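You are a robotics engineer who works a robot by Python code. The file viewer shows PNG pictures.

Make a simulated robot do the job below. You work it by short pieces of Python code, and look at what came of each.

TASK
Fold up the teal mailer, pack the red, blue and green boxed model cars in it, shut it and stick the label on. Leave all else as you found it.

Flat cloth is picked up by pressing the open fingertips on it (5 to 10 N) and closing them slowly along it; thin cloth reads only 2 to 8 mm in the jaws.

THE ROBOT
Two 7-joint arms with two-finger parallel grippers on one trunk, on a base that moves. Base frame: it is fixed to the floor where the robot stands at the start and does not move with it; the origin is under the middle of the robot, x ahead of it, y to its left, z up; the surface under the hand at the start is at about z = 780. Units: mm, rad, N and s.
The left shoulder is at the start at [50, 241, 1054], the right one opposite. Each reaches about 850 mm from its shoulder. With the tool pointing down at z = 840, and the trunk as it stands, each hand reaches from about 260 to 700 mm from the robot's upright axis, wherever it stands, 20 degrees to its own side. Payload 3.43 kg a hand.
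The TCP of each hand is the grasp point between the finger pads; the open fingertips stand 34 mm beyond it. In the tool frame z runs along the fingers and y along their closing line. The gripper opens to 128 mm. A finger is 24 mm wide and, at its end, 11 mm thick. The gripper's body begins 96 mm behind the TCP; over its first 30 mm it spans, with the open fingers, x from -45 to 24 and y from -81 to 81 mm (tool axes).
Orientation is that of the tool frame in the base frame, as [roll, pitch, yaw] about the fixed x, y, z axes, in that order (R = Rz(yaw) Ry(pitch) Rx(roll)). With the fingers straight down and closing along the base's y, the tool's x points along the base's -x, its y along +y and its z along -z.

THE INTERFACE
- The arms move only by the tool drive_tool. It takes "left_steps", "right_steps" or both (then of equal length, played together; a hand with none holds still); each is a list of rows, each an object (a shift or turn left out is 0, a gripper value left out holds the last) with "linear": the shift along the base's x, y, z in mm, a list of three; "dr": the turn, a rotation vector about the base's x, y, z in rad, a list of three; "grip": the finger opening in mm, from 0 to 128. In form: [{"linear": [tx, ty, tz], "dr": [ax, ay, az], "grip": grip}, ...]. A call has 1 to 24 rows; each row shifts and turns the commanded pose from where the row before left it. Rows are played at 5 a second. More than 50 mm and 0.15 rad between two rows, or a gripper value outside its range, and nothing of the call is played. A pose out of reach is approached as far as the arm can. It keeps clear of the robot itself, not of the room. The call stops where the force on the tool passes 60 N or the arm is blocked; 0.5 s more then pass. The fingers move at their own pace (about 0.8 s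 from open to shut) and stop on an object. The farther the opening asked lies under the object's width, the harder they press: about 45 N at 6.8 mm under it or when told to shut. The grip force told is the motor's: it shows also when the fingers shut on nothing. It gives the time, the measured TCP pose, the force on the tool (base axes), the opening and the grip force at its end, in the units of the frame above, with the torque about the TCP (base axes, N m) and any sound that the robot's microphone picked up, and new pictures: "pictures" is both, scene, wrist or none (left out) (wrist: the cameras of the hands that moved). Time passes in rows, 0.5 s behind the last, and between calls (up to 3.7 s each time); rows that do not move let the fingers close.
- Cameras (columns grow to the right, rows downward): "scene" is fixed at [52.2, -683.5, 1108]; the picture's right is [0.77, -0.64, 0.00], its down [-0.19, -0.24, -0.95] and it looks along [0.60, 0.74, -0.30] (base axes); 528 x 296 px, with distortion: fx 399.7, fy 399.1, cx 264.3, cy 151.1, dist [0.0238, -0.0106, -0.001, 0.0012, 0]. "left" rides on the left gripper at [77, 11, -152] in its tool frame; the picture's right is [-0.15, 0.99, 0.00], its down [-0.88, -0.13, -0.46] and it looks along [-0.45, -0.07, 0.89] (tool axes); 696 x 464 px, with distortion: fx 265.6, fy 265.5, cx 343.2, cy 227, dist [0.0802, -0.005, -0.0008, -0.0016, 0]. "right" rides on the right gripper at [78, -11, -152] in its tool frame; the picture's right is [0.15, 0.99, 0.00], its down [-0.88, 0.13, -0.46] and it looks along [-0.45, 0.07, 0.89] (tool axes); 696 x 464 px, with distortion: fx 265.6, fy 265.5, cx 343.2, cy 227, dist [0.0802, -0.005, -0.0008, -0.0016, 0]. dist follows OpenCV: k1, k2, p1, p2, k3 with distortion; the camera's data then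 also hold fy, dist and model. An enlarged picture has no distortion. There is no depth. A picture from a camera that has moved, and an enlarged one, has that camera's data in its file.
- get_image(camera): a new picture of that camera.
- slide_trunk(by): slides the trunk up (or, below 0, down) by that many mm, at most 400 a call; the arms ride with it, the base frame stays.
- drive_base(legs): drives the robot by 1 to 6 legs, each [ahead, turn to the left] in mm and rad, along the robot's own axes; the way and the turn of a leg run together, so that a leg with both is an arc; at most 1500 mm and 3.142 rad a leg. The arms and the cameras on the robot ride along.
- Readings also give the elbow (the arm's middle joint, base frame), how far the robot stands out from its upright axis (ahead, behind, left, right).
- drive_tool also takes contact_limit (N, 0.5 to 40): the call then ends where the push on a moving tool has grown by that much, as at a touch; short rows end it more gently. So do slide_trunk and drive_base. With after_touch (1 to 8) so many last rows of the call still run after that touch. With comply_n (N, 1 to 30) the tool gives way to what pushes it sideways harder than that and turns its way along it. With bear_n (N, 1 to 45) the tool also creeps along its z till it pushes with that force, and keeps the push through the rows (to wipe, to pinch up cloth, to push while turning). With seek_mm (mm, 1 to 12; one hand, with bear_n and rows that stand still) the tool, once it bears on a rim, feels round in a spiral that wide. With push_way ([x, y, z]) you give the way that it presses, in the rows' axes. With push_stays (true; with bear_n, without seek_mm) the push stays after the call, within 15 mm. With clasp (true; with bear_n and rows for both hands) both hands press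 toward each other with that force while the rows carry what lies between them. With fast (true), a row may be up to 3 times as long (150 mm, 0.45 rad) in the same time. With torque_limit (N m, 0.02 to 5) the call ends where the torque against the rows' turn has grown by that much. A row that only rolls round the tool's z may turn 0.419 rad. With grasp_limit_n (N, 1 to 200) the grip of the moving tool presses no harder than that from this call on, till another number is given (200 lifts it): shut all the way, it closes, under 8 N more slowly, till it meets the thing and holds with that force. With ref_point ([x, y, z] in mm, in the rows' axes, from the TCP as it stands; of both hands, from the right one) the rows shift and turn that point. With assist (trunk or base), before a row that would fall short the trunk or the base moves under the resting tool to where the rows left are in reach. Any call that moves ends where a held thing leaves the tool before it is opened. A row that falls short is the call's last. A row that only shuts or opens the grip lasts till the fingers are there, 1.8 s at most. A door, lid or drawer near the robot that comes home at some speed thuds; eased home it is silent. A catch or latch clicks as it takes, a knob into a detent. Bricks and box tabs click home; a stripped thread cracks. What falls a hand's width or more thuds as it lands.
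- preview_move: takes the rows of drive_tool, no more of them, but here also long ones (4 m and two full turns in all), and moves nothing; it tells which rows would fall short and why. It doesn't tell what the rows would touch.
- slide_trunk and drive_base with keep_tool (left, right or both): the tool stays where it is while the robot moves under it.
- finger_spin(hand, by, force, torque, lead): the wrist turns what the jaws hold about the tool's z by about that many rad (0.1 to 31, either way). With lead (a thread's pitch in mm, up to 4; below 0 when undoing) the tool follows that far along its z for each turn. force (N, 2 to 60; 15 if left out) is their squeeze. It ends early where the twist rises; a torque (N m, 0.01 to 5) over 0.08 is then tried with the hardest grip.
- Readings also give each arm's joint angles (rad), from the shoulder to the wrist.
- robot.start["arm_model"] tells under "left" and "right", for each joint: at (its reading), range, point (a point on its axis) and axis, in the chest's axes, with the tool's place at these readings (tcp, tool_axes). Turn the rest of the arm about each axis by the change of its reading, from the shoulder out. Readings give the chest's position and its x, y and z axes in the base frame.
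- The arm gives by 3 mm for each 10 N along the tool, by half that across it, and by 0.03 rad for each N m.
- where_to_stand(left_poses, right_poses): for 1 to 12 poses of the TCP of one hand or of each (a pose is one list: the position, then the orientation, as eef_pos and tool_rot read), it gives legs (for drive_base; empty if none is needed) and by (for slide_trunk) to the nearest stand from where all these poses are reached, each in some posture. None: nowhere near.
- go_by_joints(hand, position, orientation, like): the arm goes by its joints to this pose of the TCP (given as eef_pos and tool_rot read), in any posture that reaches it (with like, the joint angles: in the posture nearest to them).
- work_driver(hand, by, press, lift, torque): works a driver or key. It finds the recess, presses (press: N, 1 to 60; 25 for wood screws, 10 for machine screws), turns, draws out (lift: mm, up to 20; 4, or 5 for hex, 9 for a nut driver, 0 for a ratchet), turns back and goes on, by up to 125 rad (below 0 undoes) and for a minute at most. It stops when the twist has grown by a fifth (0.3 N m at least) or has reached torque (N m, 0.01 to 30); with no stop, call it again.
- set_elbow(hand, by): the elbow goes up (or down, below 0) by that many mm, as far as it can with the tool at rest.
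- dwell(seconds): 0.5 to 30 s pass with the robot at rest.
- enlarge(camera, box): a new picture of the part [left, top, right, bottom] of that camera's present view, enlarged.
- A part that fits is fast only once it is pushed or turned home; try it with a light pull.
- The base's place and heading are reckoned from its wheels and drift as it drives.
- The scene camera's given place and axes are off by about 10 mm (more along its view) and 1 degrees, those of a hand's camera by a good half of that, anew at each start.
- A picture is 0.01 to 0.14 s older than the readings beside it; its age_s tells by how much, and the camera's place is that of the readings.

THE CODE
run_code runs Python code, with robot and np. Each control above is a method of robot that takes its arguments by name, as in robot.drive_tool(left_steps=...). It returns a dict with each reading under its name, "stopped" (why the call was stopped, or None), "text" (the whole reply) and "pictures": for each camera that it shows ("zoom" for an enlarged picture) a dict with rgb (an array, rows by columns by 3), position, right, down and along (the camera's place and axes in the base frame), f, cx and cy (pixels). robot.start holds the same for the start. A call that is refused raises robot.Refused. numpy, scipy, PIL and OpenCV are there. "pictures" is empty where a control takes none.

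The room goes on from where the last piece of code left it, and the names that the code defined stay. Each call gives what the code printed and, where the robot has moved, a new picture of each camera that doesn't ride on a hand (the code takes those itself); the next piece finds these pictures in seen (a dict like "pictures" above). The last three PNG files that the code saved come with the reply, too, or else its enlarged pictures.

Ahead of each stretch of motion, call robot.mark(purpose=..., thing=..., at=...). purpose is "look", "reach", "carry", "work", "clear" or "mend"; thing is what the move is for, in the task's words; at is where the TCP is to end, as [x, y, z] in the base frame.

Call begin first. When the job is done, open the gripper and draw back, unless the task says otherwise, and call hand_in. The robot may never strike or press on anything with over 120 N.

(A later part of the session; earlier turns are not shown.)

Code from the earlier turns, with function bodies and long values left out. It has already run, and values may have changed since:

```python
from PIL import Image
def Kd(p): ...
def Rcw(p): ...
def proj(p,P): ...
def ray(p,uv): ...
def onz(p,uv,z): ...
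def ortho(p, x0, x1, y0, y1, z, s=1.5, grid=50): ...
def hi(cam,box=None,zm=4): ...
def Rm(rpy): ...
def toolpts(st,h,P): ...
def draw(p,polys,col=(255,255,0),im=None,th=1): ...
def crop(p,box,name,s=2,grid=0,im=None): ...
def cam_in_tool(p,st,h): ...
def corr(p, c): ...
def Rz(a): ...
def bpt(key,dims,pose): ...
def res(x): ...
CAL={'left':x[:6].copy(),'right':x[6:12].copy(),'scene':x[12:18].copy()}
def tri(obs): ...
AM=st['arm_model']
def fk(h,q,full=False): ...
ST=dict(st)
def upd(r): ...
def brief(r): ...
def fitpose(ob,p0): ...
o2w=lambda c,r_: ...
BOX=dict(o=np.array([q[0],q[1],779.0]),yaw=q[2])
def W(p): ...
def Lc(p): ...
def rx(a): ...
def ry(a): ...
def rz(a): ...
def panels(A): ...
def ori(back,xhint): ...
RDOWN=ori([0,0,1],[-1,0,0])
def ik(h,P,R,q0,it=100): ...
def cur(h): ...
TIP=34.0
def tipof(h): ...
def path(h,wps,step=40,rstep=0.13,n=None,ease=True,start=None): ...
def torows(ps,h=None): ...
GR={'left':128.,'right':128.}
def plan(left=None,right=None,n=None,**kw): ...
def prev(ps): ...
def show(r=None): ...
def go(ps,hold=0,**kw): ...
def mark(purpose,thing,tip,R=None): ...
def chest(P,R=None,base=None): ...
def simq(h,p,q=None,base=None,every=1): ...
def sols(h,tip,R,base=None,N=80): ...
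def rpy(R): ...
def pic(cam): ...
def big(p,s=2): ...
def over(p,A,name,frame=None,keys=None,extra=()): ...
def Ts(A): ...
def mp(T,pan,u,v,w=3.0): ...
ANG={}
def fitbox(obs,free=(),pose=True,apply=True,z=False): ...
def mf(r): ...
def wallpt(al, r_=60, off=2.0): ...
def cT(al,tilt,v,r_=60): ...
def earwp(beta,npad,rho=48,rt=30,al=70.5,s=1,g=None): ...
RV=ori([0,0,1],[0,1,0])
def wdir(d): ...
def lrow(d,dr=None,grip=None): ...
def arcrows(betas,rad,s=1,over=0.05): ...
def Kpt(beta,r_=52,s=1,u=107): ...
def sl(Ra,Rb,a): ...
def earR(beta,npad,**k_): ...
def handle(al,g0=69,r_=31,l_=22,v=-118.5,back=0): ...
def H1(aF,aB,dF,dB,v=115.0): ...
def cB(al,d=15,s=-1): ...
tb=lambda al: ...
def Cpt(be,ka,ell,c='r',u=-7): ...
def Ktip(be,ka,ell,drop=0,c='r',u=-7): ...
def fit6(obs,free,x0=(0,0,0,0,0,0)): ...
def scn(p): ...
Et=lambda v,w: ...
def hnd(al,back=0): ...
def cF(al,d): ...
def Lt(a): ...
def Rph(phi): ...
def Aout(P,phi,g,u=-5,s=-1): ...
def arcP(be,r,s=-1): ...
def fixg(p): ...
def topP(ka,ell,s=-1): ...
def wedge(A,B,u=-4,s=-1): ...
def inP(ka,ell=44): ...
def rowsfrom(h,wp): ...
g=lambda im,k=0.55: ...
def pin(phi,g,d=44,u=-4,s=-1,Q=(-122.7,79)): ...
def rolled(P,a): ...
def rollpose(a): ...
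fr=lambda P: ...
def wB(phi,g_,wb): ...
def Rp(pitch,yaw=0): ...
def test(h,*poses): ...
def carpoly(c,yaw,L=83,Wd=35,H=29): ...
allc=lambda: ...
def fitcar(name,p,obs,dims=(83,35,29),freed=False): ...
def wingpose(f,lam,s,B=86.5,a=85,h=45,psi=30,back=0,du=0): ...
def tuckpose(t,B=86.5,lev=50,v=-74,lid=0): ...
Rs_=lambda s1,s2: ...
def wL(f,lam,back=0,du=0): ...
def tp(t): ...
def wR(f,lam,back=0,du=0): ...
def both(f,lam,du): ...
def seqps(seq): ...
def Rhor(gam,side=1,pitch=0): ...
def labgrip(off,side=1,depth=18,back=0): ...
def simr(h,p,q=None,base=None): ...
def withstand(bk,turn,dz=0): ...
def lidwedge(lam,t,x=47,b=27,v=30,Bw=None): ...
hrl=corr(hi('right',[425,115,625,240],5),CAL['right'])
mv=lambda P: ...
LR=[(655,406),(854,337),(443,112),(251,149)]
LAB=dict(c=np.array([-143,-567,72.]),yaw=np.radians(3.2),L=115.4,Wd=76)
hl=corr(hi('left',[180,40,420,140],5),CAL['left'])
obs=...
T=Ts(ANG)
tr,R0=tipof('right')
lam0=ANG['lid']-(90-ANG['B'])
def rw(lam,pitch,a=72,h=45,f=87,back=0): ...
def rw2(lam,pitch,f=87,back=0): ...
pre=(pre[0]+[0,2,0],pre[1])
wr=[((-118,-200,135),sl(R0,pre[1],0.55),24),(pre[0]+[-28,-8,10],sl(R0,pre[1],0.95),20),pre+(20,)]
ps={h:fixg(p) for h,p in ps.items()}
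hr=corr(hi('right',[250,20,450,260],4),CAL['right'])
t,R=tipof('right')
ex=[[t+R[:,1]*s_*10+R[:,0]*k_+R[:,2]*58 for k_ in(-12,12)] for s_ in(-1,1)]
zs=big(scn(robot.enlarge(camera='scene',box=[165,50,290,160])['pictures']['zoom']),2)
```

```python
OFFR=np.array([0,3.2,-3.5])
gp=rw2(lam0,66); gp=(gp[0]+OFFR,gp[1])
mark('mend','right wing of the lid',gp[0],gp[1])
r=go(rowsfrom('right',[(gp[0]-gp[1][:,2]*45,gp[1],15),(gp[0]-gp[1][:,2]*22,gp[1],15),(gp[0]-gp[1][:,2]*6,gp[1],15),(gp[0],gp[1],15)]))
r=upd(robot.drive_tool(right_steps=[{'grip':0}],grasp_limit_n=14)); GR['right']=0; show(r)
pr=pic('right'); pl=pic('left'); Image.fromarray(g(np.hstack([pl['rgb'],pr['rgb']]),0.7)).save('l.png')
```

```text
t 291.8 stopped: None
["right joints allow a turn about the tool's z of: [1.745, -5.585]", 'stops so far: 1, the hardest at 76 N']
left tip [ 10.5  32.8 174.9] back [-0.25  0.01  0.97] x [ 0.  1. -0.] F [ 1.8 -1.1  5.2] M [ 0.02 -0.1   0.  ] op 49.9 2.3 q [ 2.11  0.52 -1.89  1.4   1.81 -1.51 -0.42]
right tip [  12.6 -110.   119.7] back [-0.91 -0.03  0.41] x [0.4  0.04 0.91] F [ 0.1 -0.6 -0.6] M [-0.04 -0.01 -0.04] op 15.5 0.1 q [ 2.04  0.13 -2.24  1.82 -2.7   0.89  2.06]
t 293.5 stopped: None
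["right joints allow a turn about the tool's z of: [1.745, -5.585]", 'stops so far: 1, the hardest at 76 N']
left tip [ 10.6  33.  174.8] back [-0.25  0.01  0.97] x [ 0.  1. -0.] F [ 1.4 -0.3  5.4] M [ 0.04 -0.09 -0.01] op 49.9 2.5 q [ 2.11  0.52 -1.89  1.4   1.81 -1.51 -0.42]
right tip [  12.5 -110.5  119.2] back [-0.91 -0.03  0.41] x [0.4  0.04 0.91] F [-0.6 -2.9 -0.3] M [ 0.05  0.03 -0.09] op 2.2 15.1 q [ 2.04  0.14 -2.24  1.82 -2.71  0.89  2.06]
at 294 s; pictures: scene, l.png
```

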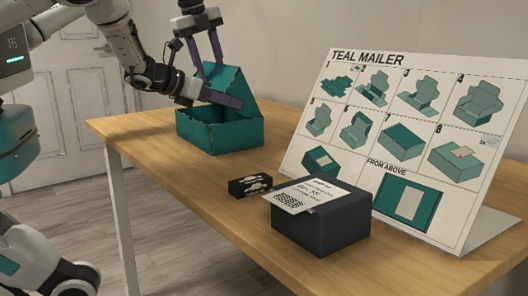

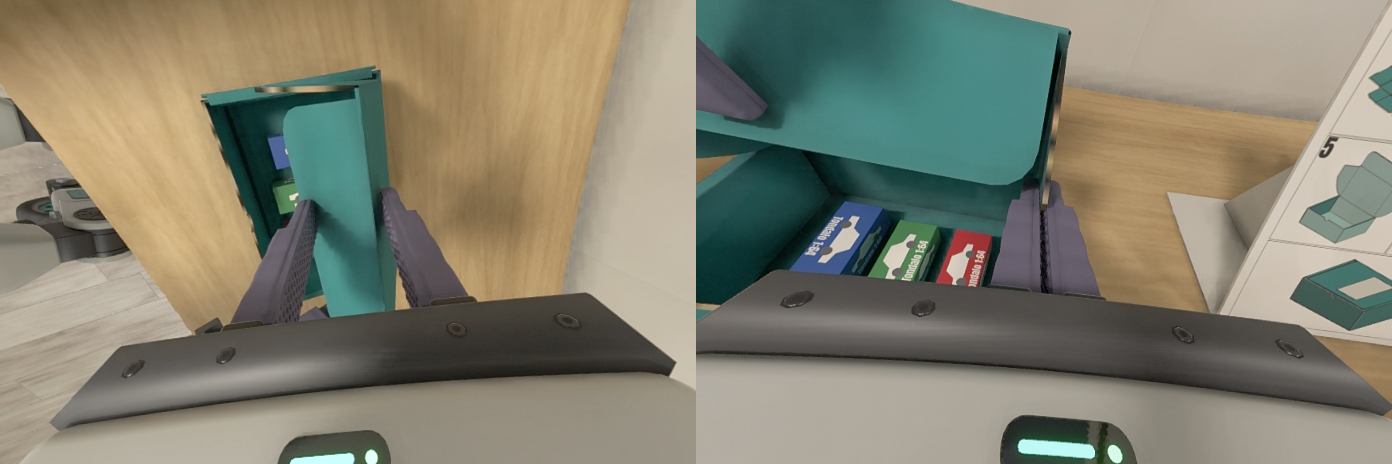

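```python
tl,Rl=tipof('left'); Rn=rx(-12)@ry(-10)@RV
print(-Rn[:,2])
wl=[(tl+[-10,0,42],Rl,50),((-4,75,240),sl(Rl,Rn,0.3),40),((-4,146,222),sl(Rl,Rn,0.8),20),((0,148,160),Rn,6),((2,140,137),Rn,6),((2,130,136),Rn,6)]
pL=fixg(path('left',wl,step=40))
for d_ in (126,123.5,121.5): pL.append((np.array([2,d_,136])-TIP*Rn[:,2],Rn,6))
ps={'left':pL}; prev(ps)
for b in pL: print((b[0]+TIP*b[1][:,2]).round(0),round(b[2]))
mark('mend','left wing of the lid',[2,121.5,136],Rn)
r=go(ps,hold=2); mf(r)
hl=corr(hi('left',[180,100,480,320],4),CAL['left']); hl['rgb']=g(hl['rgb'],0.7); over(hl,dict(ANG,Wl=91,tuck=63),'hl.png',keys=['Sl','Tl','Wl'])
zs=big(scn(robot.enlarge(camera='scene',box=[165,50,290,160])['pictures']['zoom']),2); zs['rgb']=g(zs['rgb'],0.7); over(zs,dict(ANG,Wl=91,tuck=63),'s.png',keys=['Sr','Wr'])
```

```text
[-0.174  0.205  0.963]
{'left': 11} every row is in reach
[ 11.  33. 175.] 50
[  5.  33. 198.] 50
[ -1.  39. 226.] 50
[ -4.  77. 240.] 39
[ -4. 120. 234.] 30
[ -4. 146. 222.] 20
[ -2. 148. 187.] 11
[  1. 145. 144.] 6
[  2. 130. 136.] 6
[  2. 126. 136.] 6
[  2. 124. 136.] 6
[  2. 122. 136.] 6
t 296.2 stopped: None
["left joints allow a turn about the tool's z of: [2.443, -3.665]", 'stops so far: 1, the hardest at 76 N']
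left tip [  2.8 122.4 134.3] back [-0.16  0.19  0.97] x [ 0.    0.98 -0.2 ] F [-0.7  1.6 -1.1] M [0.06 0.02 0.03] op 6.7 0.1 q [ 2.07  0.93 -1.88  1.62  1.83 -1.4  -0.55]
right tip [  12.7 -109.9  119.4] back [-0.91 -0.03  0.41] x [0.4  0.04 0.91] F [-0.2 -1.5 -0.2] M [-0.12  0.03 -0.04] op 2.2 15.5 q [ 2.04  0.14 -2.24  1.82 -2.7   0.89  2.05]
{'left': array([-0.21,  1.48, -0.06]), 'right': array([-0.66, -0.58,  0.53])}
at 296 s; pictures: scene, hl.png, s.png
```

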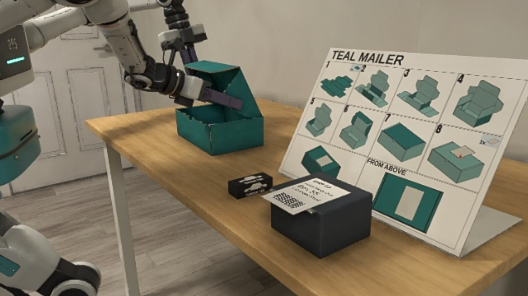

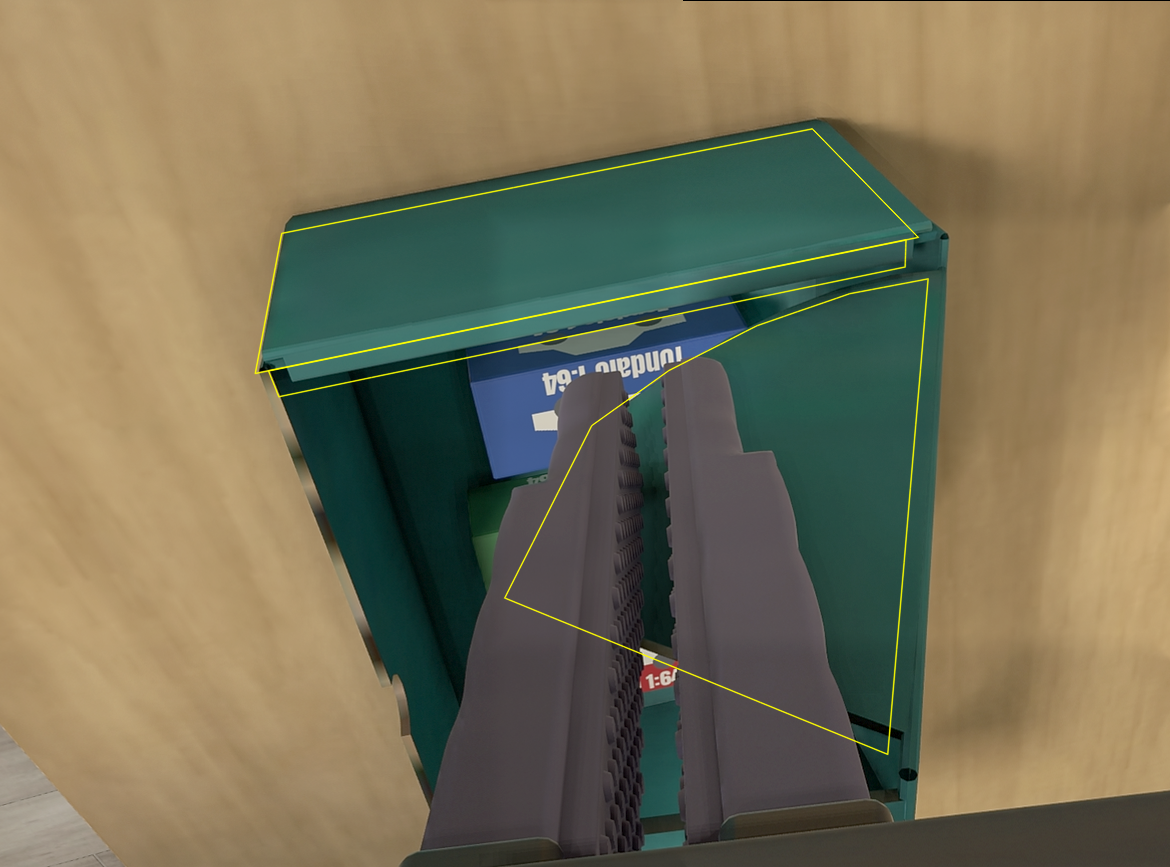

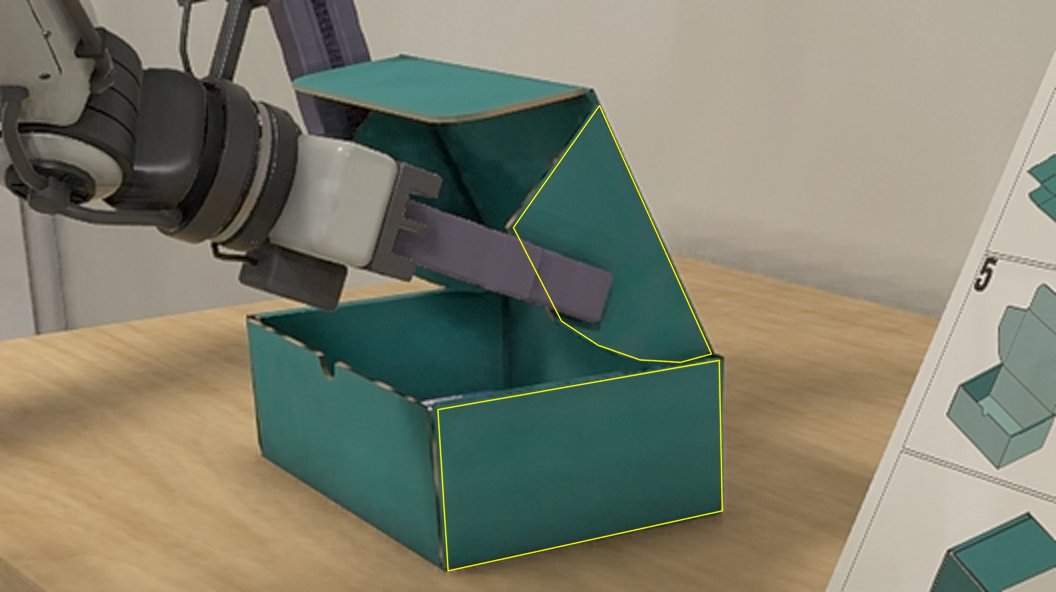

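```python
def rr(l): p,R=rw2(l,66+3*(l-lam0)/(41-lam0),f=87+2*(l-lam0)/(41-lam0)); return (p+OFFR,R,0)
wp=[rr(l) for l in (27,30.5,34.5,38.5,41)]
mark('work','lid of the mailer',wp[-1][0],wp[-1][1])
p=[(w_[0]-TIP*w_[1][:,2],w_[1],0) for w_ in [rr(lam0)]+wp]; ps={'right':p}; prev(ps)
r=go(ps,hold=2,contact_limit=14); mf(r)
A_=dict(ANG,Wl=93,Wr=89,tuck=63,lid=41+90-ANG['B'])
hl=corr(hi('left',[180,100,480,320],4),CAL['left']); hl['rgb']=g(hl['rgb'],0.7); over(hl,A_,'hl.png',keys=['Sl','Tl','Wl'])
zs=big(scn(robot.enlarge(camera='scene',box=[165,50,290,160])['pictures']['zoom']),2); zs['rgb']=g(zs['rgb'],0.7); over(zs,A_,'s.png',keys=['Sr','Wr','tuck'])
```

```text
{'right': 5} every row is in reach
t 297.9 stopped: None
["right joints allow a turn about the tool's z of: [1.047, -5.585]", 'stops so far: 1, the hardest at 76 N']
left tip [  2.5 122.3 134.4] back [-0.16  0.19  0.97] x [ 0.    0.98 -0.2 ] F [-0.8  1.6  0.4] M [0.09 0.01 0.04] op 6.7 0.0 q [ 2.07  0.93 -1.88  1.63  1.83 -1.39 -0.55]
right tip [   4.3 -108.7  103.1] back [-0.94 -0.    0.35] x [0.35 0.01 0.94] F [-1.1 -0.7  4.3] M [-0.08 -0.28 -0.1 ] op 2.6 15.8 q [ 1.96  0.12 -2.25  1.86 -2.83  1.04  2.15]
{'left': array([-0.41,  2.69, -0.84]), 'right': array([ 0.04, -1.85,  4.74])}
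at 298 s; pictures: scene, hl.png, s.png
```

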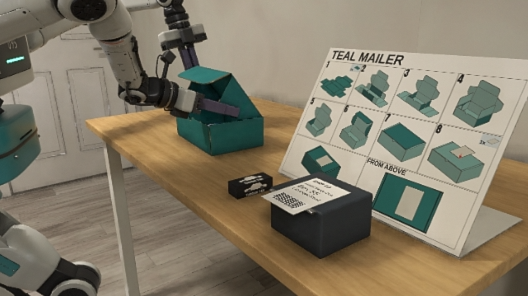

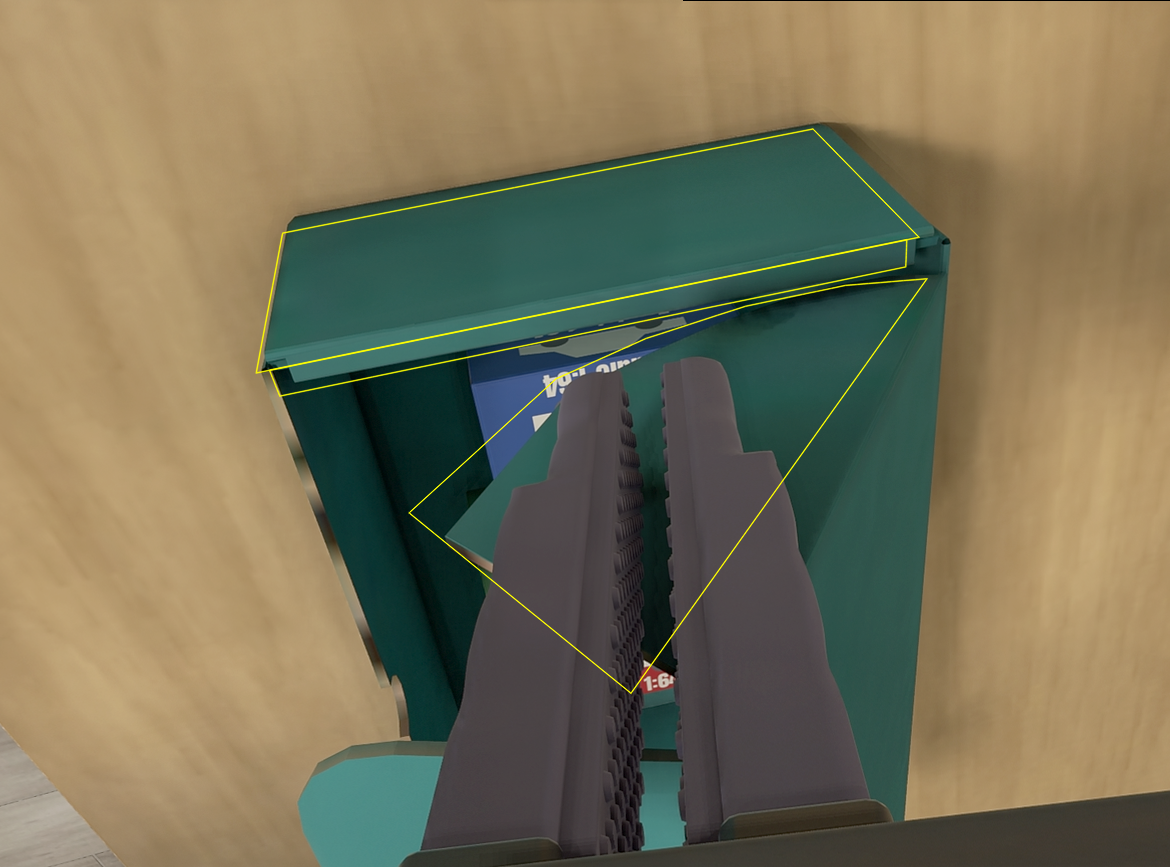

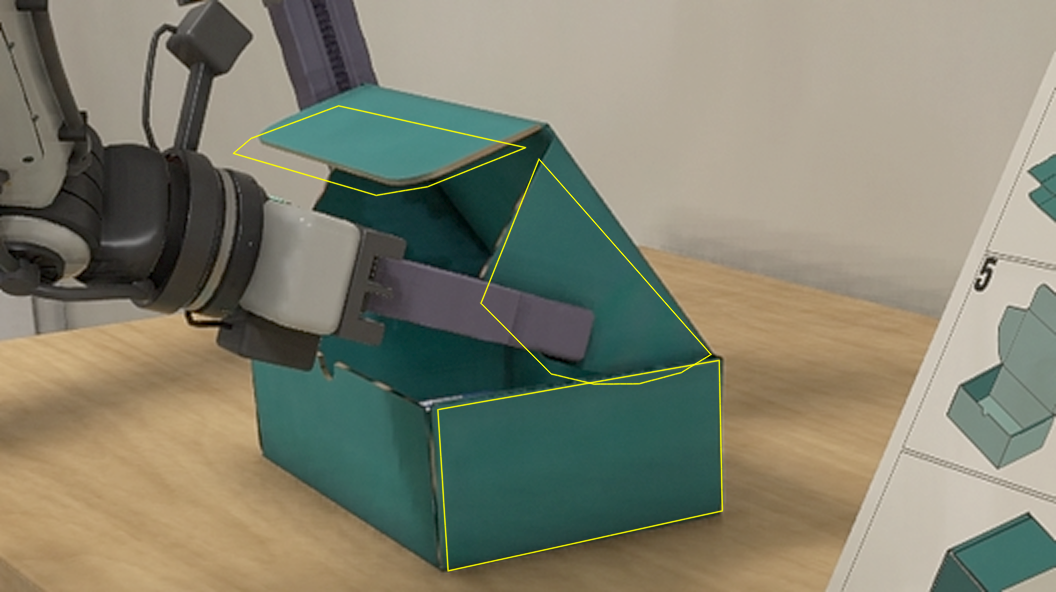

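```python
ANG.update(lid=37.5,tuck=65,Wl=93,Wr=89)
obs=[(hl,('Wl',275,178,1.5),(446,538)),(hl,('Sl',-79,200,1.5),(265,360)),(hl,('Sl',79,200,1.5),(933,229)),(hl,('B',156.5,118,1.5),(946,241)),(hl,('Sl',-79,121,0),(291,217)),(hl,('Sl',79,121,0),(828,123)),(hl,('F',-155.5,118,1.5),(271,371)),
(zs,('Sr',-79,-121,1.5),(442,570)),(zs,('Sr',79,-121,0),(722,510)),(zs,('Wr',275,-178,1.5),(484,277)),(zs,('lid',307,-110,1.5),(548,125)),(zs,('lid',307,110,1.5),(366,86)),(zs,('tuck',378,-85,1.5),(392,182))]
fitbox(obs,free=['lid','Wl','Wr','B','F','tuck']); lam1=ANG['lid']-(90-ANG['B']); print(lam1)
w0=lidwedge(lam1+0.5,104,v=20); print(w0[0],w0[2],w0[3]); bk=-w0[1][:,2]
tl,Rl=tipof('left')
wl=[(tl+[-3,16,14],Rl,6),((-16,138,200),sl(Rl,w0[1],0.4),26),((-26,85,234),sl(Rl,w0[1],0.85),50),(w0[0]+bk*50,w0[1],50),(w0[0]+bk*34,w0[1],50)]
GR['left']=6
pL=fixg(path('left',wl,step=40))
for d_ in (23,13,5,0): pL.append((w0[0]+bk*d_-TIP*w0[1][:,2],w0[1],50))
ps={'left':pL}; prev(ps)
for b in pL: print((b[0]+TIP*b[1][:,2]).round(0),round(b[2]))
```

```text
shift [1.4 1.1 0. ] dyaw deg -1.1 {'lid': np.float64(38.0), 'Wl': np.float64(93.8), 'Wr': np.float64(89.6), 'B': np.float64(87.6), 'F': np.float64(89.5), 'tuck': np.float64(72.2)} res mm [1.  0.2 1.4 0.6 1.2 0.4 0.8 0.2 1.  0.7 0.8 4.6 1.1]
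35.60913309566589
[-14.458  20.    173.504] 50.4 16.313384561395864
{'left': 11} every row is in reach
[ -1. 121. 134.] 6
[ -4. 137. 147.] 6
[-12. 138. 184.] 19
[-19. 131. 213.] 33
[-25.  95. 233.] 46
[-27.  55. 232.] 50
[-28.  21. 223.] 50
[-24.  20. 206.] 50
[-21.  20. 196.] 50
[-18.  20. 186.] 50
[-16.  20. 178.] 50
[-14.  20. 174.] 50
at 298 s; pictures: scene
```

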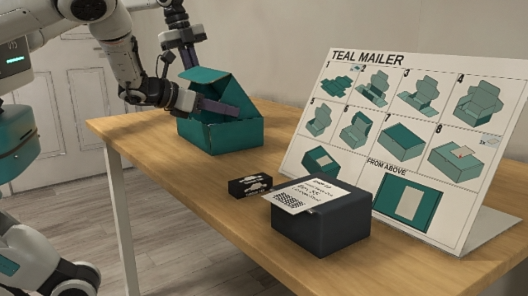

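```python
mark('work','tuck flap of the lid',w0[0],w0[1])
r=go(ps,hold=2); mf(r)
A_=dict(ANG,tuck=104)
hl=corr(hi('left',[180,20,480,330],3),CAL['left']); hl['rgb']=g(hl['rgb'],0.7); over(hl,A_,'hl.png',keys=['Sl','Tl','tuck','lid','F'])
zs=big(scn(robot.enlarge(camera='scene',box=[165,50,290,160])['pictures']['zoom']),2); zs['rgb']=g(zs['rgb'],0.7); over(zs,A_,'s.png',keys=['Sr','Wr','tuck'])
```

```text
t 300.6 stopped: None
["left joints allow a turn about the tool's z of: [2.618, -3.491]", 'stops so far: 1, the hardest at 76 N']
left tip [-14.9  18.1 174. ] back [-0.29  0.01  0.96] x [ 0.    1.   -0.01] F [-1.3  0.4  3.7] M [0.01 0.06 0.  ] op 49.9 0.0 q [ 2.14  0.53 -1.88  1.53  1.78 -1.49 -0.31]
right tip [   3.5 -109.2  100.4] back [-0.94 -0.02  0.35] x [0.35 0.02 0.94] F [-0.1 -0.4  2.2] M [-0.12 -0.31 -0.11] op 2.4 15.2 q [ 1.96  0.12 -2.25  1.86 -2.83  1.04  2.15]
{'left': array([-1.36,  0.43,  3.49]), 'right': array([ 0.11, -1.35,  1.99])}
at 301 s; pictures: scene, hl.png, s.png
```

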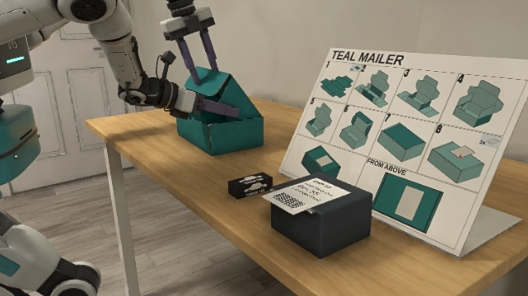

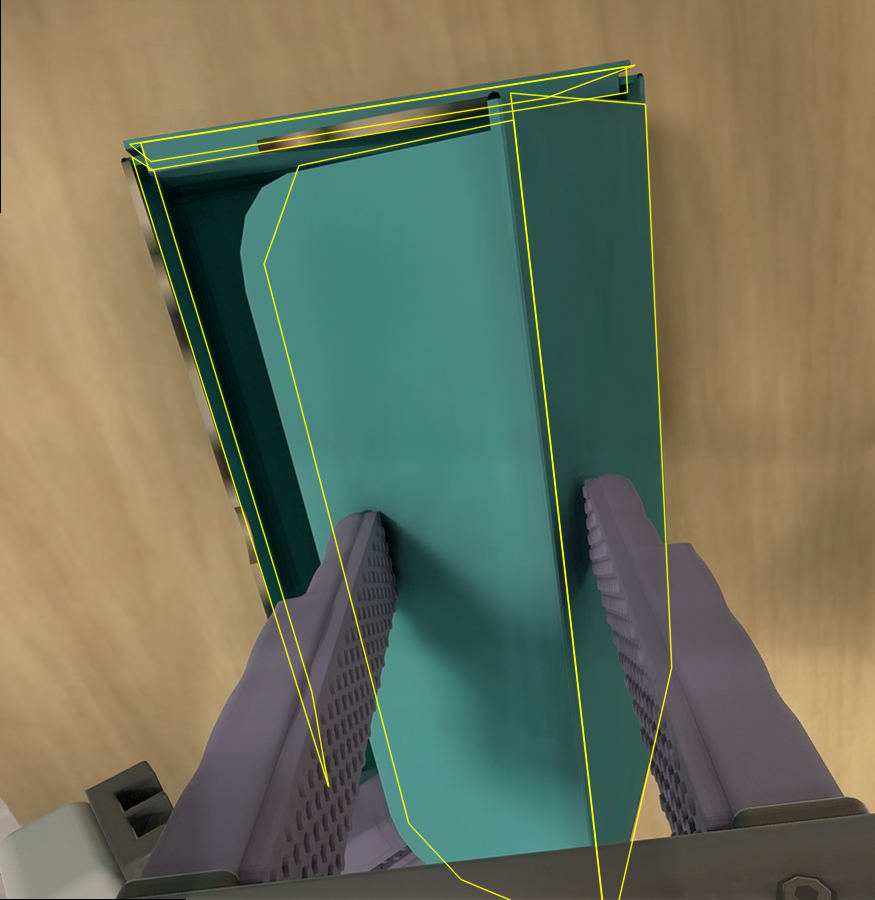

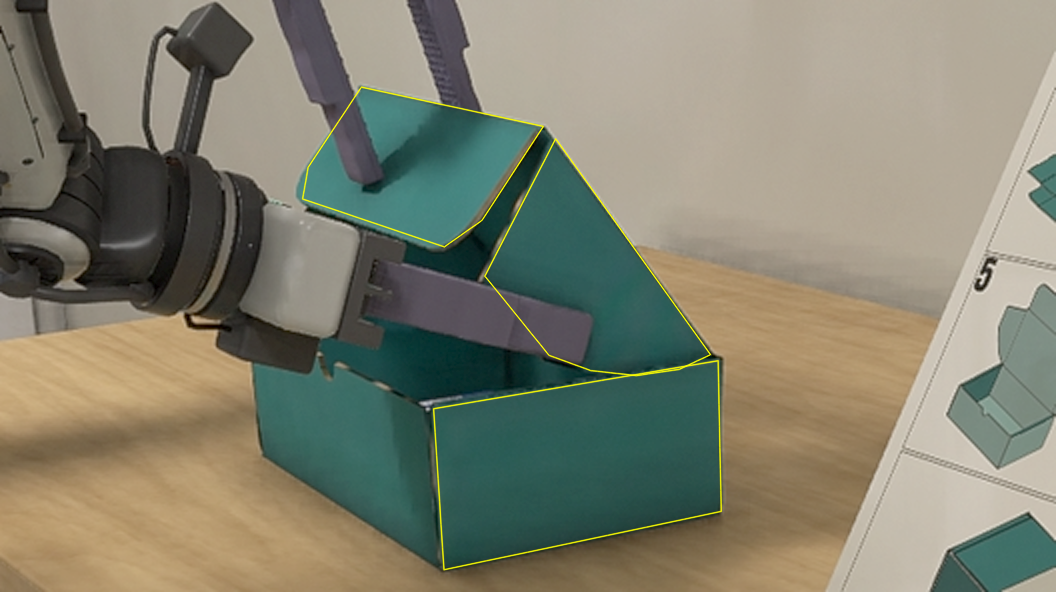

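```python
LW=onz(hrl,LR,780+72)
def setlab(P):
    c=Lc(P); e=(c[2]+c[3]-c[0]-c[1]); LAB.update(c=c.mean(0),yaw=np.arctan2(e[1],e[0])); print(LAB)
setlab(LW)
tr,R0=tipof('right'); GR['right']=16
for side in (-1,1):
  for off in (0,0.25):
    pk=labgrip(off,side,back=50)
    wr=[(tr-R0[:,2]*62,R0,16),((-110,-190,140),sl(R0,pk[1],0.2),22),((-190,-370,135),sl(R0,pk[1],0.6),30),((-232,-500,100),sl(R0,pk[1],0.92),36),(pk[0],pk[1],36)]
    ps=plan(right=wr,step=45,rstep=0.145); print(side,off,pk[0].round(0),end=' '); prev(ps); q,*a=simr('right',ps['right']); print('   ',q.round(2),np.array(a))
    p=ps['right']; L_=[p[0],p[3],p[8],p[13],p[-1]]
    for t_,R_ in (labgrip(off,side),(labgrip(off,side)[0]+[-15,10,50],pk[1]),(np.array([-90,-300,135]),Rhor(off+0.1,side)),(np.array([-42,0,110]),Rhor(off,side)),(np.array([-42,0,95]),Rhor(off,side))): L_.append((t_-TIP*R_[:,2],R_,0))
    print('   whole:',end=''); prev({'right':L_})
```

```text
{'c': array([-116.495, -567.176,   72.   ]), 'yaw': np.float64(0.06271779224222383), 'L': 115.4, 'Wd': 76}
-1 0 [-206. -573.   72.] {'right': 16} right hand would fall short: row 4, 5, 6, 7, 8, 9, 10, 11, 12, 13, 14, 15, 16 (row 4: joint 5 at its end (1 is at the shoulder); short by 45.0 mm and 0.122 rad; another posture of the arm reaches the last pose; with assist the robot looks for a place from which the rows are in reach)
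    [-0.12  0.63  0.48  1.61 -1.14  0.77  0.28] [0.108 0.03  2.27 ]
   whole:{'right': 9} right hand would fall short: row 2, 3, 4, 5, 6, 7, 8, 9 (row 2: joint 5 at its end (1 is at the shoulder); short by 208.0 mm and 0.628 rad; another posture of the arm reaches the last pose; with assist the robot looks for a place from which the rows are in reach)
-1 0.25 [-207. -585.   72.] {'right': 16} right hand would fall short: row 4, 5, 6, 7, 8, 9, 10, 11, 12, 13 (row 4: joint 5 at its end (1 is at the shoulder); short by 47.0 mm and 0.122 rad; another posture of the arm reaches the last pose; with assist the robot looks for a place from which the rows are in reach)
    [ 0.08  0.81  0.34  1.22 -0.89  1.12  0.07] [0.064 0.03  1.15 ]
   whole:{'right': 9} right hand would fall short: row 2, 3, 4, 5, 8, 9 (row 2: joint 5 at its end (1 is at the shoulder); short by 213.0 mm and 0.628 rad; another posture of the arm reaches the last pose; with assist the robot looks for a place from which the rows are in reach)
1 0 [-206. -573.   72.] {'right': 15} right hand would fall short: row 4, 5, 6, 7, 8, 9, 10, 11, 12, 13, 14, 15 (row 4: joint 5 at its end (1 is at the shoulder); short by 26.0 mm and 0.07 rad; another posture of the arm reaches the last pose; with assist the robot looks for a place from which the rows are in reach)
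    [-0.14  0.66  0.46  1.61 -1.09  0.74 -2.89] [0.066 0.03  2.58 ]
   whole:{'right': 9} right hand would fall short: row 2, 3, 4, 5, 6, 7, 8, 9 (row 2: joint 3, 5 at its end (1 is at the shoulder); short by 196.0 mm and 0.611 rad; another posture of the arm reaches the last pose; with assist the robot looks for a place from which the rows are in reach)
1 0.25 [-207. -585.   72.] {'right': 16} right hand would fall short: row 4, 5, 6, 7, 8, 9, 10, 11, 12, 13, 14, 15, 16 (row 4: joint 3, 5 at its end (1 is at the shoulder); short by 36.0 mm and 0.105 rad; another posture of the arm reaches the last pose; with assist the robot looks for a place from which the rows are in reach)
    [-1.1   1.91  0.13  1.25 -2.05 -1.18 -0.99] [0.162 0.03  2.41 ]
   whole:{'right': 9} right hand would fall short: row 2, 3, 4, 5, 6, 7, 8, 9 (row 2: joint 3, 5 at its end (1 is at the shoulder); short by 202.0 mm and 0.646 rad; another posture of the arm reaches the last pose; with assist the robot looks for a place from which the rows are in reach)
at 301 s; pictures: scene
```

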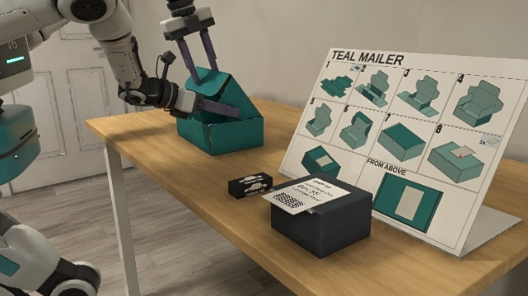

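```python
lo,hi_=np.array(AM['right']['range']).T
Cc=np.array(ST['chest axes']).T; c0=np.array(ST['chest position'])
toL=lambda p:Lc(c0+np.asarray(p)@Cc.T)
print('shoulder',toL([50,-241,0]).round(0),'axis',Lc([*ST['robot x, y, heading'][:2],780]).round(0),ST['robot x, y, heading'][2]-BOX['yaw'])
for off in (0,0.25):
  for nm,(t_,R_) in (('pick',labgrip(off,-1)),('place',(np.array([-42,0,95]),Rhor(off,-1)))):
    S=sols('right',t_,R_,N=60); S=[s_ for s_ in S if s_[1][5]<0 and s_[1][2]<0]; S.sort(key=lambda s_:s_[1][2]); print(nm,off,len(S))
    for m_,q,el in S[::max(1,len(S)//5)]: print('   ',round(m_,2),q.round(2),toL(el).round(0))
```

```text
shoulder [-625. -215.  276.] axis [-593.   32.    0.] -0.31866888517764413
pick 0 4
    0.73 [ 1.22  1.41 -1.84  1.52 -2.02 -0.66  1.9 ] [-661. -522.  247.]
    0.79 [ 1.01  1.41 -1.6   1.52 -2.07 -0.63  1.93] [-667. -520.  239.]
    0.77 [ 0.95  1.41 -1.54  1.52 -2.09 -0.62  1.94] [-668. -520.  237.]
    0.29 [ 0.1   1.29 -0.47  1.52 -2.57 -0.46  2.23] [-692. -503.  183.]
place 0 6
    0.13 [ 1.71 -0.27 -2.3   1.76  0.06 -1.62  0.77] [-316. -216.  304.]
    0.34 [ 1.41 -0.06 -2.03  1.75 -0.25 -1.59  0.4 ] [-326. -274.  217.]
    0.41 [ 0.58  0.01 -1.28  1.75 -0.83 -1.12 -0.34] [-454. -254.   20.]
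    0.38 [ 0.5  -0.02 -1.2   1.75 -0.87 -1.06 -0.41] [-471. -240.    8.]
    0.27 [ 0.27 -0.14 -1.    1.75 -0.97 -0.85 -0.6 ] [-519. -188.  -15.]
    0.04 [-0.   -0.36 -0.76  1.75 -1.03 -0.54 -0.91] [-574. -104.  -10.]
pick 0.25 1
    0.05 [ 0.21  1.04 -0.2   1.2   2.77 -0.87  2.95] [-659. -484.  124.]
place 0.25 11
    0.07 [ 1.87 -0.24 -2.49  1.86 -0.12 -1.44  1.04] [-324. -225.  350.]
    0.64 [ 0.8   0.24 -1.41  1.86 -0.63 -0.93 -0.18] [-432. -337.   65.]
    0.61 [ 0.67  0.21 -1.27  1.86 -0.64 -0.85 -0.32] [-456. -320.   38.]
    0.45 [ 0.34  0.05 -0.95  1.86 -0.57 -0.64 -0.78] [-516. -250.  -13.]
    0.17 [ 0.05 -0.23 -0.65  1.86 -0.23 -0.46 -1.52] [-569. -145.  -22.]
    0.08 [-0.01 -0.32 -0.59  1.86 -0.09 -0.45 -1.77] [-579. -117.  -15.]
at 301 s; pictures: none, as the robot has not moved
```

```python
ps_=scn(robot.enlarge(camera='scene',box=[60,20,360,188])['pictures']['zoom'])
Image.fromarray(big(ps_,2)['rgb']).save('s.png')
pl=big(pic('left'),2); pr=big(pic('right'),2)
over(pl,ANG,'l.png',keys=['lid','tuck','F'])
over(pr,ANG,'r.png',keys=['lid','tuck','F','Wr'])
print(ST.keys() if isinstance(ST,dict) else ST)
```

```text
dict_keys(['stopped', 'text', 'time', 'left_eef_pos', 'left_tool_rot', 'left_ft_force', 'left_moment', 'left_opening', 'left_grasp_force', 'left_joint angles', 'left_elbow', 'right_eef_pos', 'right_tool_rot', 'right_ft_force', 'right_moment', 'right_opening', 'right_grasp_force', 'right_joint angles', 'right_elbow', 'trunk travel left (down, up)', 'robot x, y, heading', 'stands out', 'chest position', 'chest axes', 'pictures', 'arm_model', "right joints allow a turn about the tool's z of", 'stopped in row 5 (right hand)', 'left_mean force', 'right_mean force', 'right_still pressing with', "left joints allow a turn about the tool's z of", 'stops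 so far', 'stopped in row 3 (right hand)', 'stopped in row 6 (left hand)', 'stopped in row 4 (left hand)', 'stopped in row 5 (left hand)', 'left_still pressing with', 'stopped in row 6 (right hand)', 'stopped in row 7 (right hand)', 'heard', 'stopped in row 11 (left hand)'])
at 301 s; pictures: s.png, l.png, r.png
```

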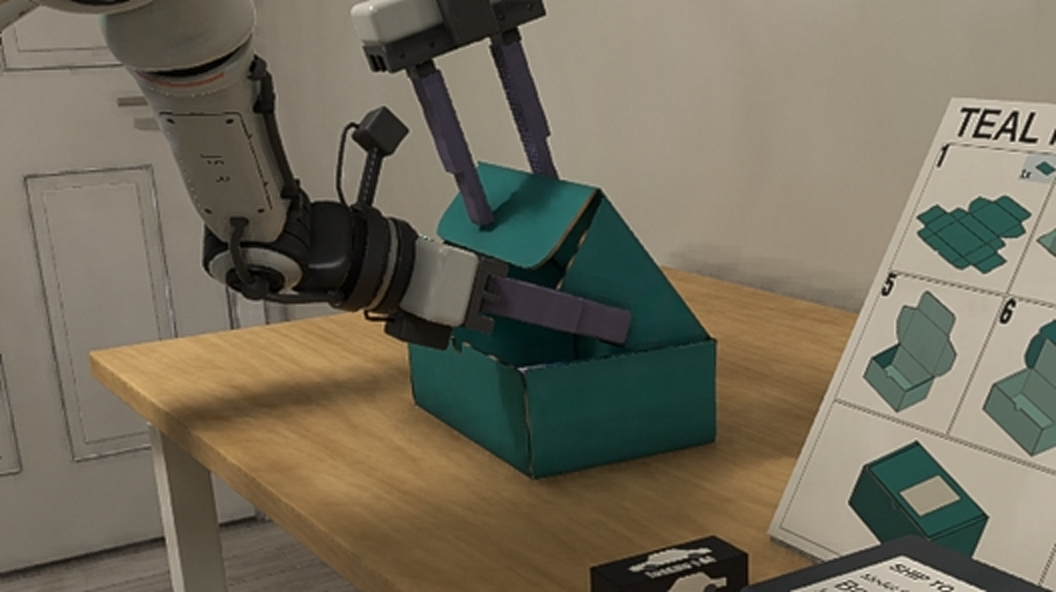

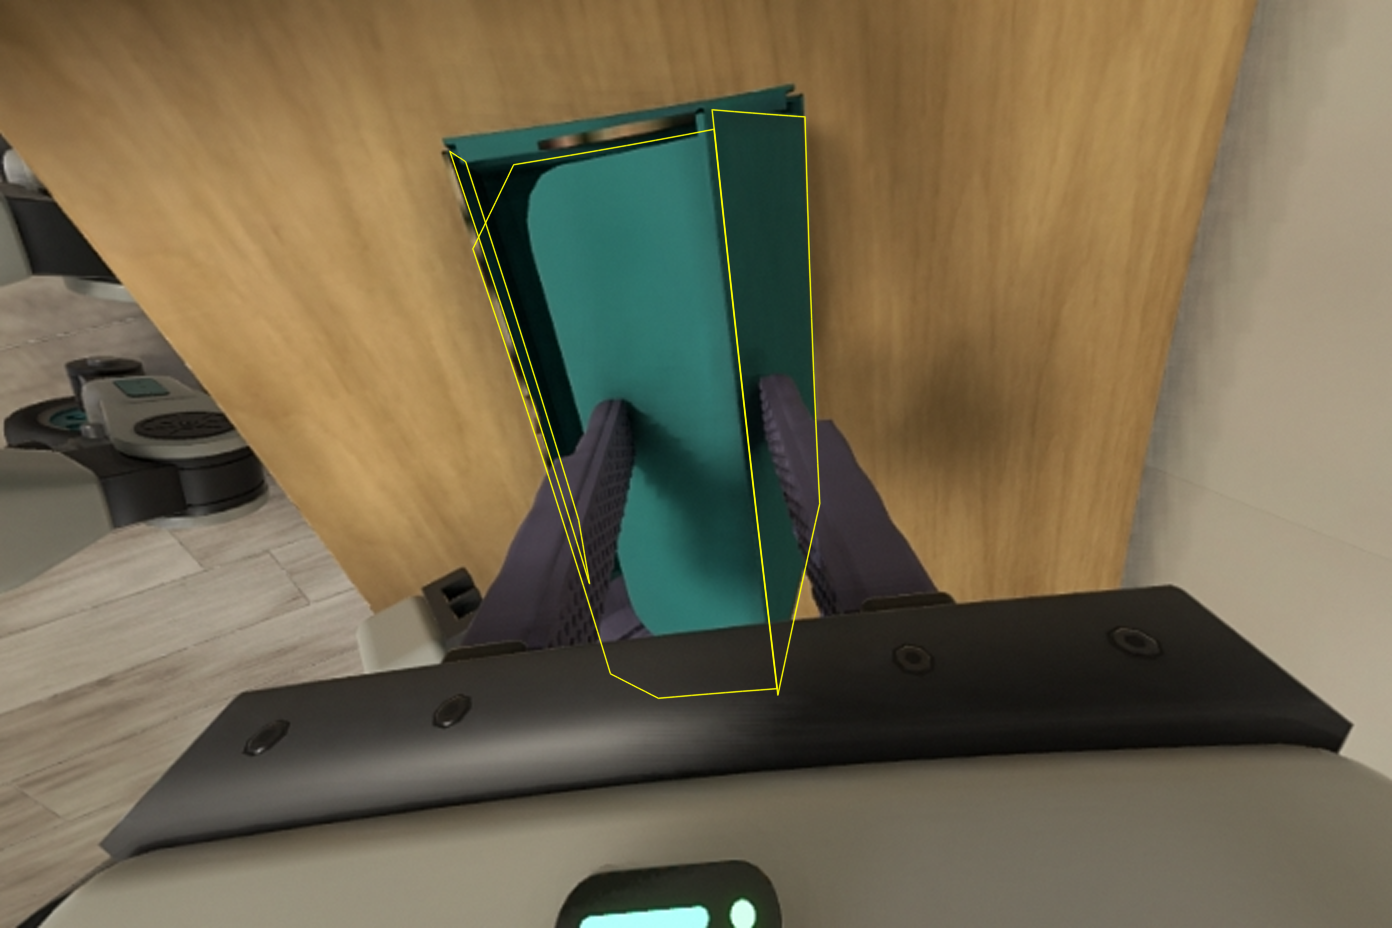

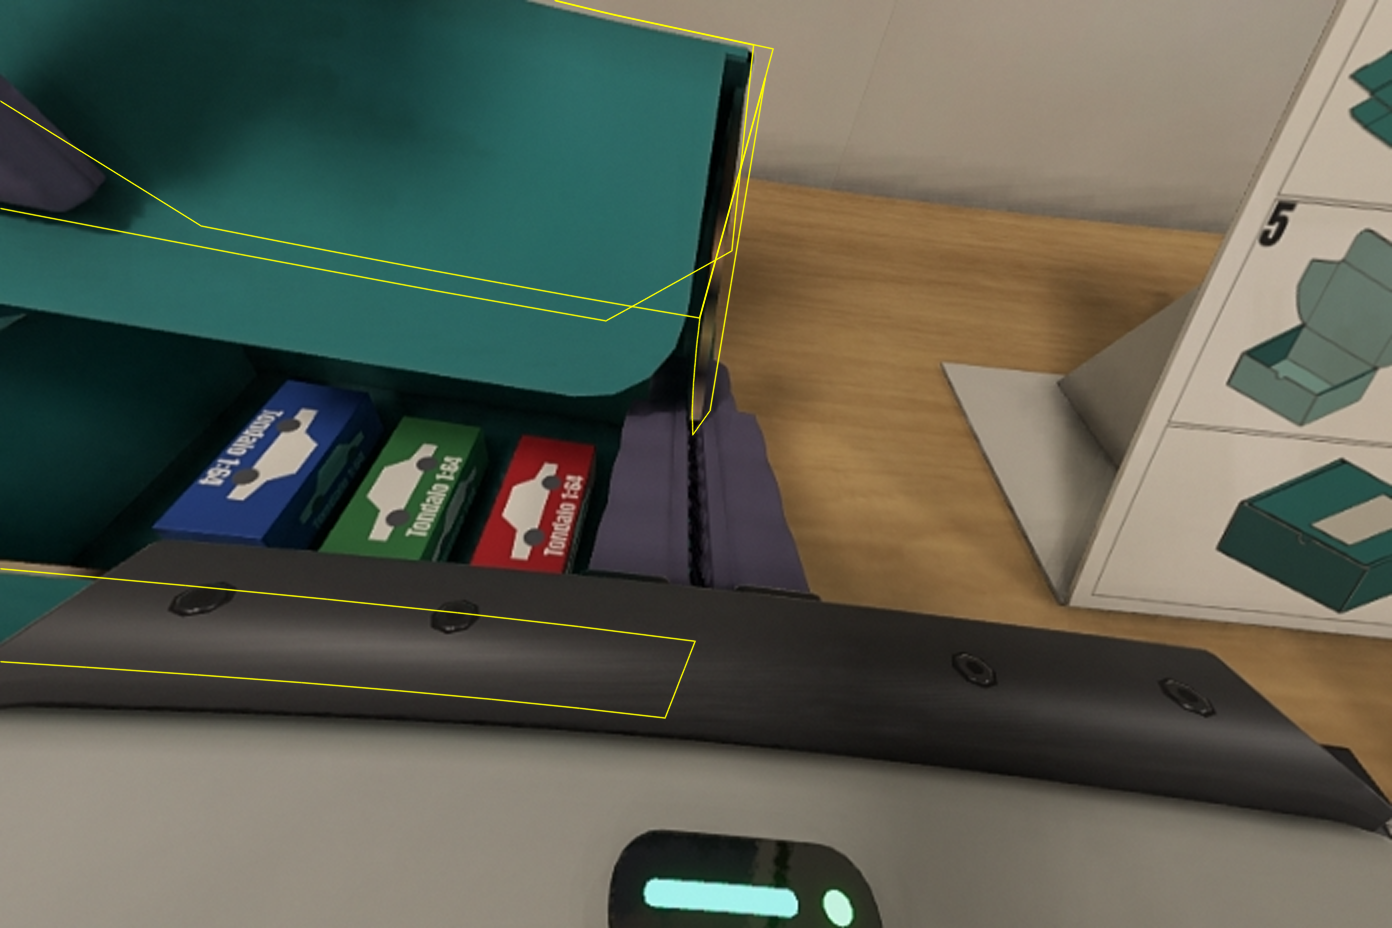

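```python
show()
tR,RR_=tipof('right'); bk=-RR_[:,2]
GR['right']=16
for d in (70,100,115):
    p=plan(right=[(tR+bk*d,RR_,16)]); prev(p)
print(simr('right',p['right']))
for lam in (37,45,55,60,64,68,72):
    for t in (101,107):
        tip,R,gq,pt=lidwedge(lam,t,x=47,b=27,v=20)
        T=Ts(dict(ANG,lid=lam+90-ANG['B'],tuck=t))
        e=mp(T,'tuck',307+73.5,0,0); A=mp(T,'tuck',307+47,0,0); c=mp(T,'lid',307,0,0)
        Ao=tip-R[:,1]*np.sign(R[0,1])*(gq/2+11)
        print(lam,t,'tip',tip.round(1),'g',gq,'pitch',round(pt,1),'tuck end',e.round(1),'A',A.round(1),'Aout',Ao.round(1),'crease',c.round(1))
```

```text
left tip [-14.9  18.1 174. ] back [-0.29  0.01  0.96] x [ 0.    1.   -0.01] F [-1.3  0.4  3.7] M [0.01 0.06 0.  ] op 49.9 0.0 q [ 2.14  0.53 -1.88  1.53  1.78 -1.49 -0.31]
right tip [   3.5 -109.2  100.4] back [-0.94 -0.02  0.35] x [0.35 0.02 0.94] F [-0.1 -0.4  2.2] M [-0.12 -0.31 -0.11] op 2.4 15.2 q [ 1.96  0.12 -2.25  1.86 -2.83  1.04  2.15]
{'right': 2} every row is in reach
{'right': 3} every row is in reach
{'right': 4} every row is in reach
(array([ 2.115,  0.218, -2.192,  2.29 , -2.754,  1.296,  2.207]), np.float64(0.001), np.float64(0.03), np.float64(0.14))
37 101 tip [-16.8  20.  172.8] g 51.7 pitch 14.9 tuck end [-59.5   0.  146.5] A [-41.8   0.  166.2] Aout [-52.4  20.  163.4] crease [ -8.1   0.  201. ]
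37 107 tip [-14.9  20.  171.2] g 49.1 pitch 19.6 tuck end [-53.7   0.  141.5] A [-38.1   0.  163. ] Aout [-48.4  20.  159.3] crease [ -8.1   0.  201. ]
45 101 tip [-28.8  20.  158.3] g 51.7 pitch 22.9 tuck end [-67.4   0.  126.3] A [-52.6   0.  148.2] Aout [-62.7  20.  144. ] crease [-24.    0.  187.4]
45 107 tip [-26.7  20.  156.9] g 49.1 pitch 27.6 tuck end [-60.9   0.  122.2] A [-48.5   0.  145.6] Aout [-58.2  20.  140.5] crease [-24.    0.  187.4]
55 101 tip [-40.7  20.  138. ] g 51.7 pitch 32.9 tuck end [-73.2   0.   99.7] A [-62.4   0.  123.9] Aout [-71.7  20.  118. ] crease [-41.1   0.  167.5]
55 107 tip [-38.4  20.  137. ] g 49.1 pitch 37.6 tuck end [-66.1   0.   96.8] A [-57.9   0.  122. ] Aout [-66.6  20.  115.3] crease [-41.1   0.  167.5]
60 101 tip [-45.3  20.  127.1] g 51.7 pitch 37.9 tuck end [-74.4   0.   86.2] A [-65.7   0.  111.2] Aout [-74.4  20.  104.5] crease [-48.3   0.  156.5]
60 107 tip [-43.   20.  126.4] g 49.1 pitch 42.6 tuck end [-67.    0.   83.9] A [-61.1   0.  109.7] Aout [-69.1  20.  102.3] crease [-48.3   0.  156.5]
64 101 tip [-48.3  20.  118.2] g 51.7 pitch 41.9 tuck end [-74.4   0.   75.3] A [-67.6   0.  100.9] Aout [-75.7  20.   93.6] crease [-53.3   0.  147.3]
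64 107 tip [-45.9  20.  117.6] g 49.1 pitch 46.6 tuck end [-66.9   0.   73.5] A [-62.8   0.   99.7] Aout [-70.3  20.   91.7] crease [-53.3   0.  147.3]
68 101 tip [-50.6  20.  109. ] g 51.7 pitch 45.9 tuck end [-73.7   0.   64.4] A [-68.7   0.   90.5] Aout [-76.3  20.   82.6] crease [-57.7   0.  137.7]
68 107 tip [-48.2  20.  108.6] g 49.1 pitch 50.6 tuck end [-66.1   0.   63.2] A [-63.8   0.   89.6] Aout [-70.8  20.   81.1] crease [-57.7   0.  137.7]
72 101 tip [-52.4  20.   99.7] g 51.7 pitch 49.9 tuck end [-72.3   0.   53.7] A [-69.   0.  80.] Aout [-76.1  20.   71.6] crease [-61.3   0.  127.9]
72 107 tip [-49.9  20.   99.5] g 49.1 pitch 54.6 tuck end [-64.6   0.   53. ] A [-64.1   0.   79.5] Aout [-70.5  20.   70.5] crease [-61.3   0.  127.9]
at 301 s; pictures: scene
```

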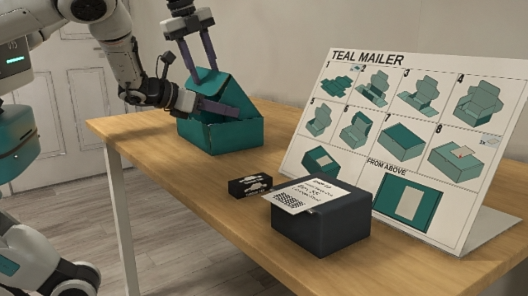

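```python
tR,RR_=tipof('right'); bk=-RR_[:,2]
mark('clear','teal mailer (right wing)',tR+bk*112,RR_)
r=upd(robot.drive_tool(right_steps=[{'grip':16}],grasp_limit_n=200)); GR['right']=16; show(r)
if ST['right_opening']>13:
    r=go(plan(right=[(tR+bk*112,RR_,16)],step=35))
pl=big(pic('left'),2); pr=big(pic('right'),2)
A_=dict(ANG,tuck=101)
over(pl,A_,'l.png',keys=['lid','tuck','F'])
over(pr,A_,'r.png',keys=['lid','tuck','F','Wr'])
ps_=scn(robot.enlarge(camera='scene',box=[120,50,320,162])['pictures']['zoom'])
over(big(ps_,2),A_,'s.png',keys=['lid','tuck','F','Wr','Sr'])
```

```text
t 301.4 stopped: None
["right joints allow a turn about the tool's z of: [1.047, -5.585]", 'stops so far: 1, the hardest at 76 N']
left tip [-14.7  18.2 173.6] back [-0.28  0.01  0.96] x [ 0.    1.   -0.01] F [-0.8  0.1  1.5] M [-0.    0.07  0.  ] op 49.9 0.3 q [ 2.14  0.53 -1.88  1.53  1.78 -1.49 -0.31]
right tip [   4.9 -107.9   99.4] back [-0.93 -0.03  0.36] x [0.36 0.02 0.93] F [ 0.8  0.  -0.5] M [ 0.02 -0.04  0.  ] op 16.1 0.0 q [ 1.96  0.12 -2.25  1.86 -2.83  1.02  2.15]
t 302.8 stopped: None
["right joints allow a turn about the tool's z of: [1.222, -1.571]", 'stops so far: 1, the hardest at 76 N']
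left tip [-14.6  18.2 173.6] back [-0.28  0.01  0.96] x [ 0.    1.   -0.01] F [-1.4 -0.   2. ] M [-0.    0.07  0.01] op 50.2 0.0 q [ 2.14  0.53 -1.88  1.53  1.78 -1.49 -0.31]
right tip [-101.6 -113.   138.7] back [-0.94 -0.01  0.35] x [0.35 0.02 0.94] F [-1.4  0.4 -0.5] M [-0.01  0.05  0.  ] op 16.1 0.1 q [ 2.12  0.21 -2.19  2.28 -2.74  1.29  2.2 ]
at 303 s; pictures: scene, l.png, r.png, s.png
```

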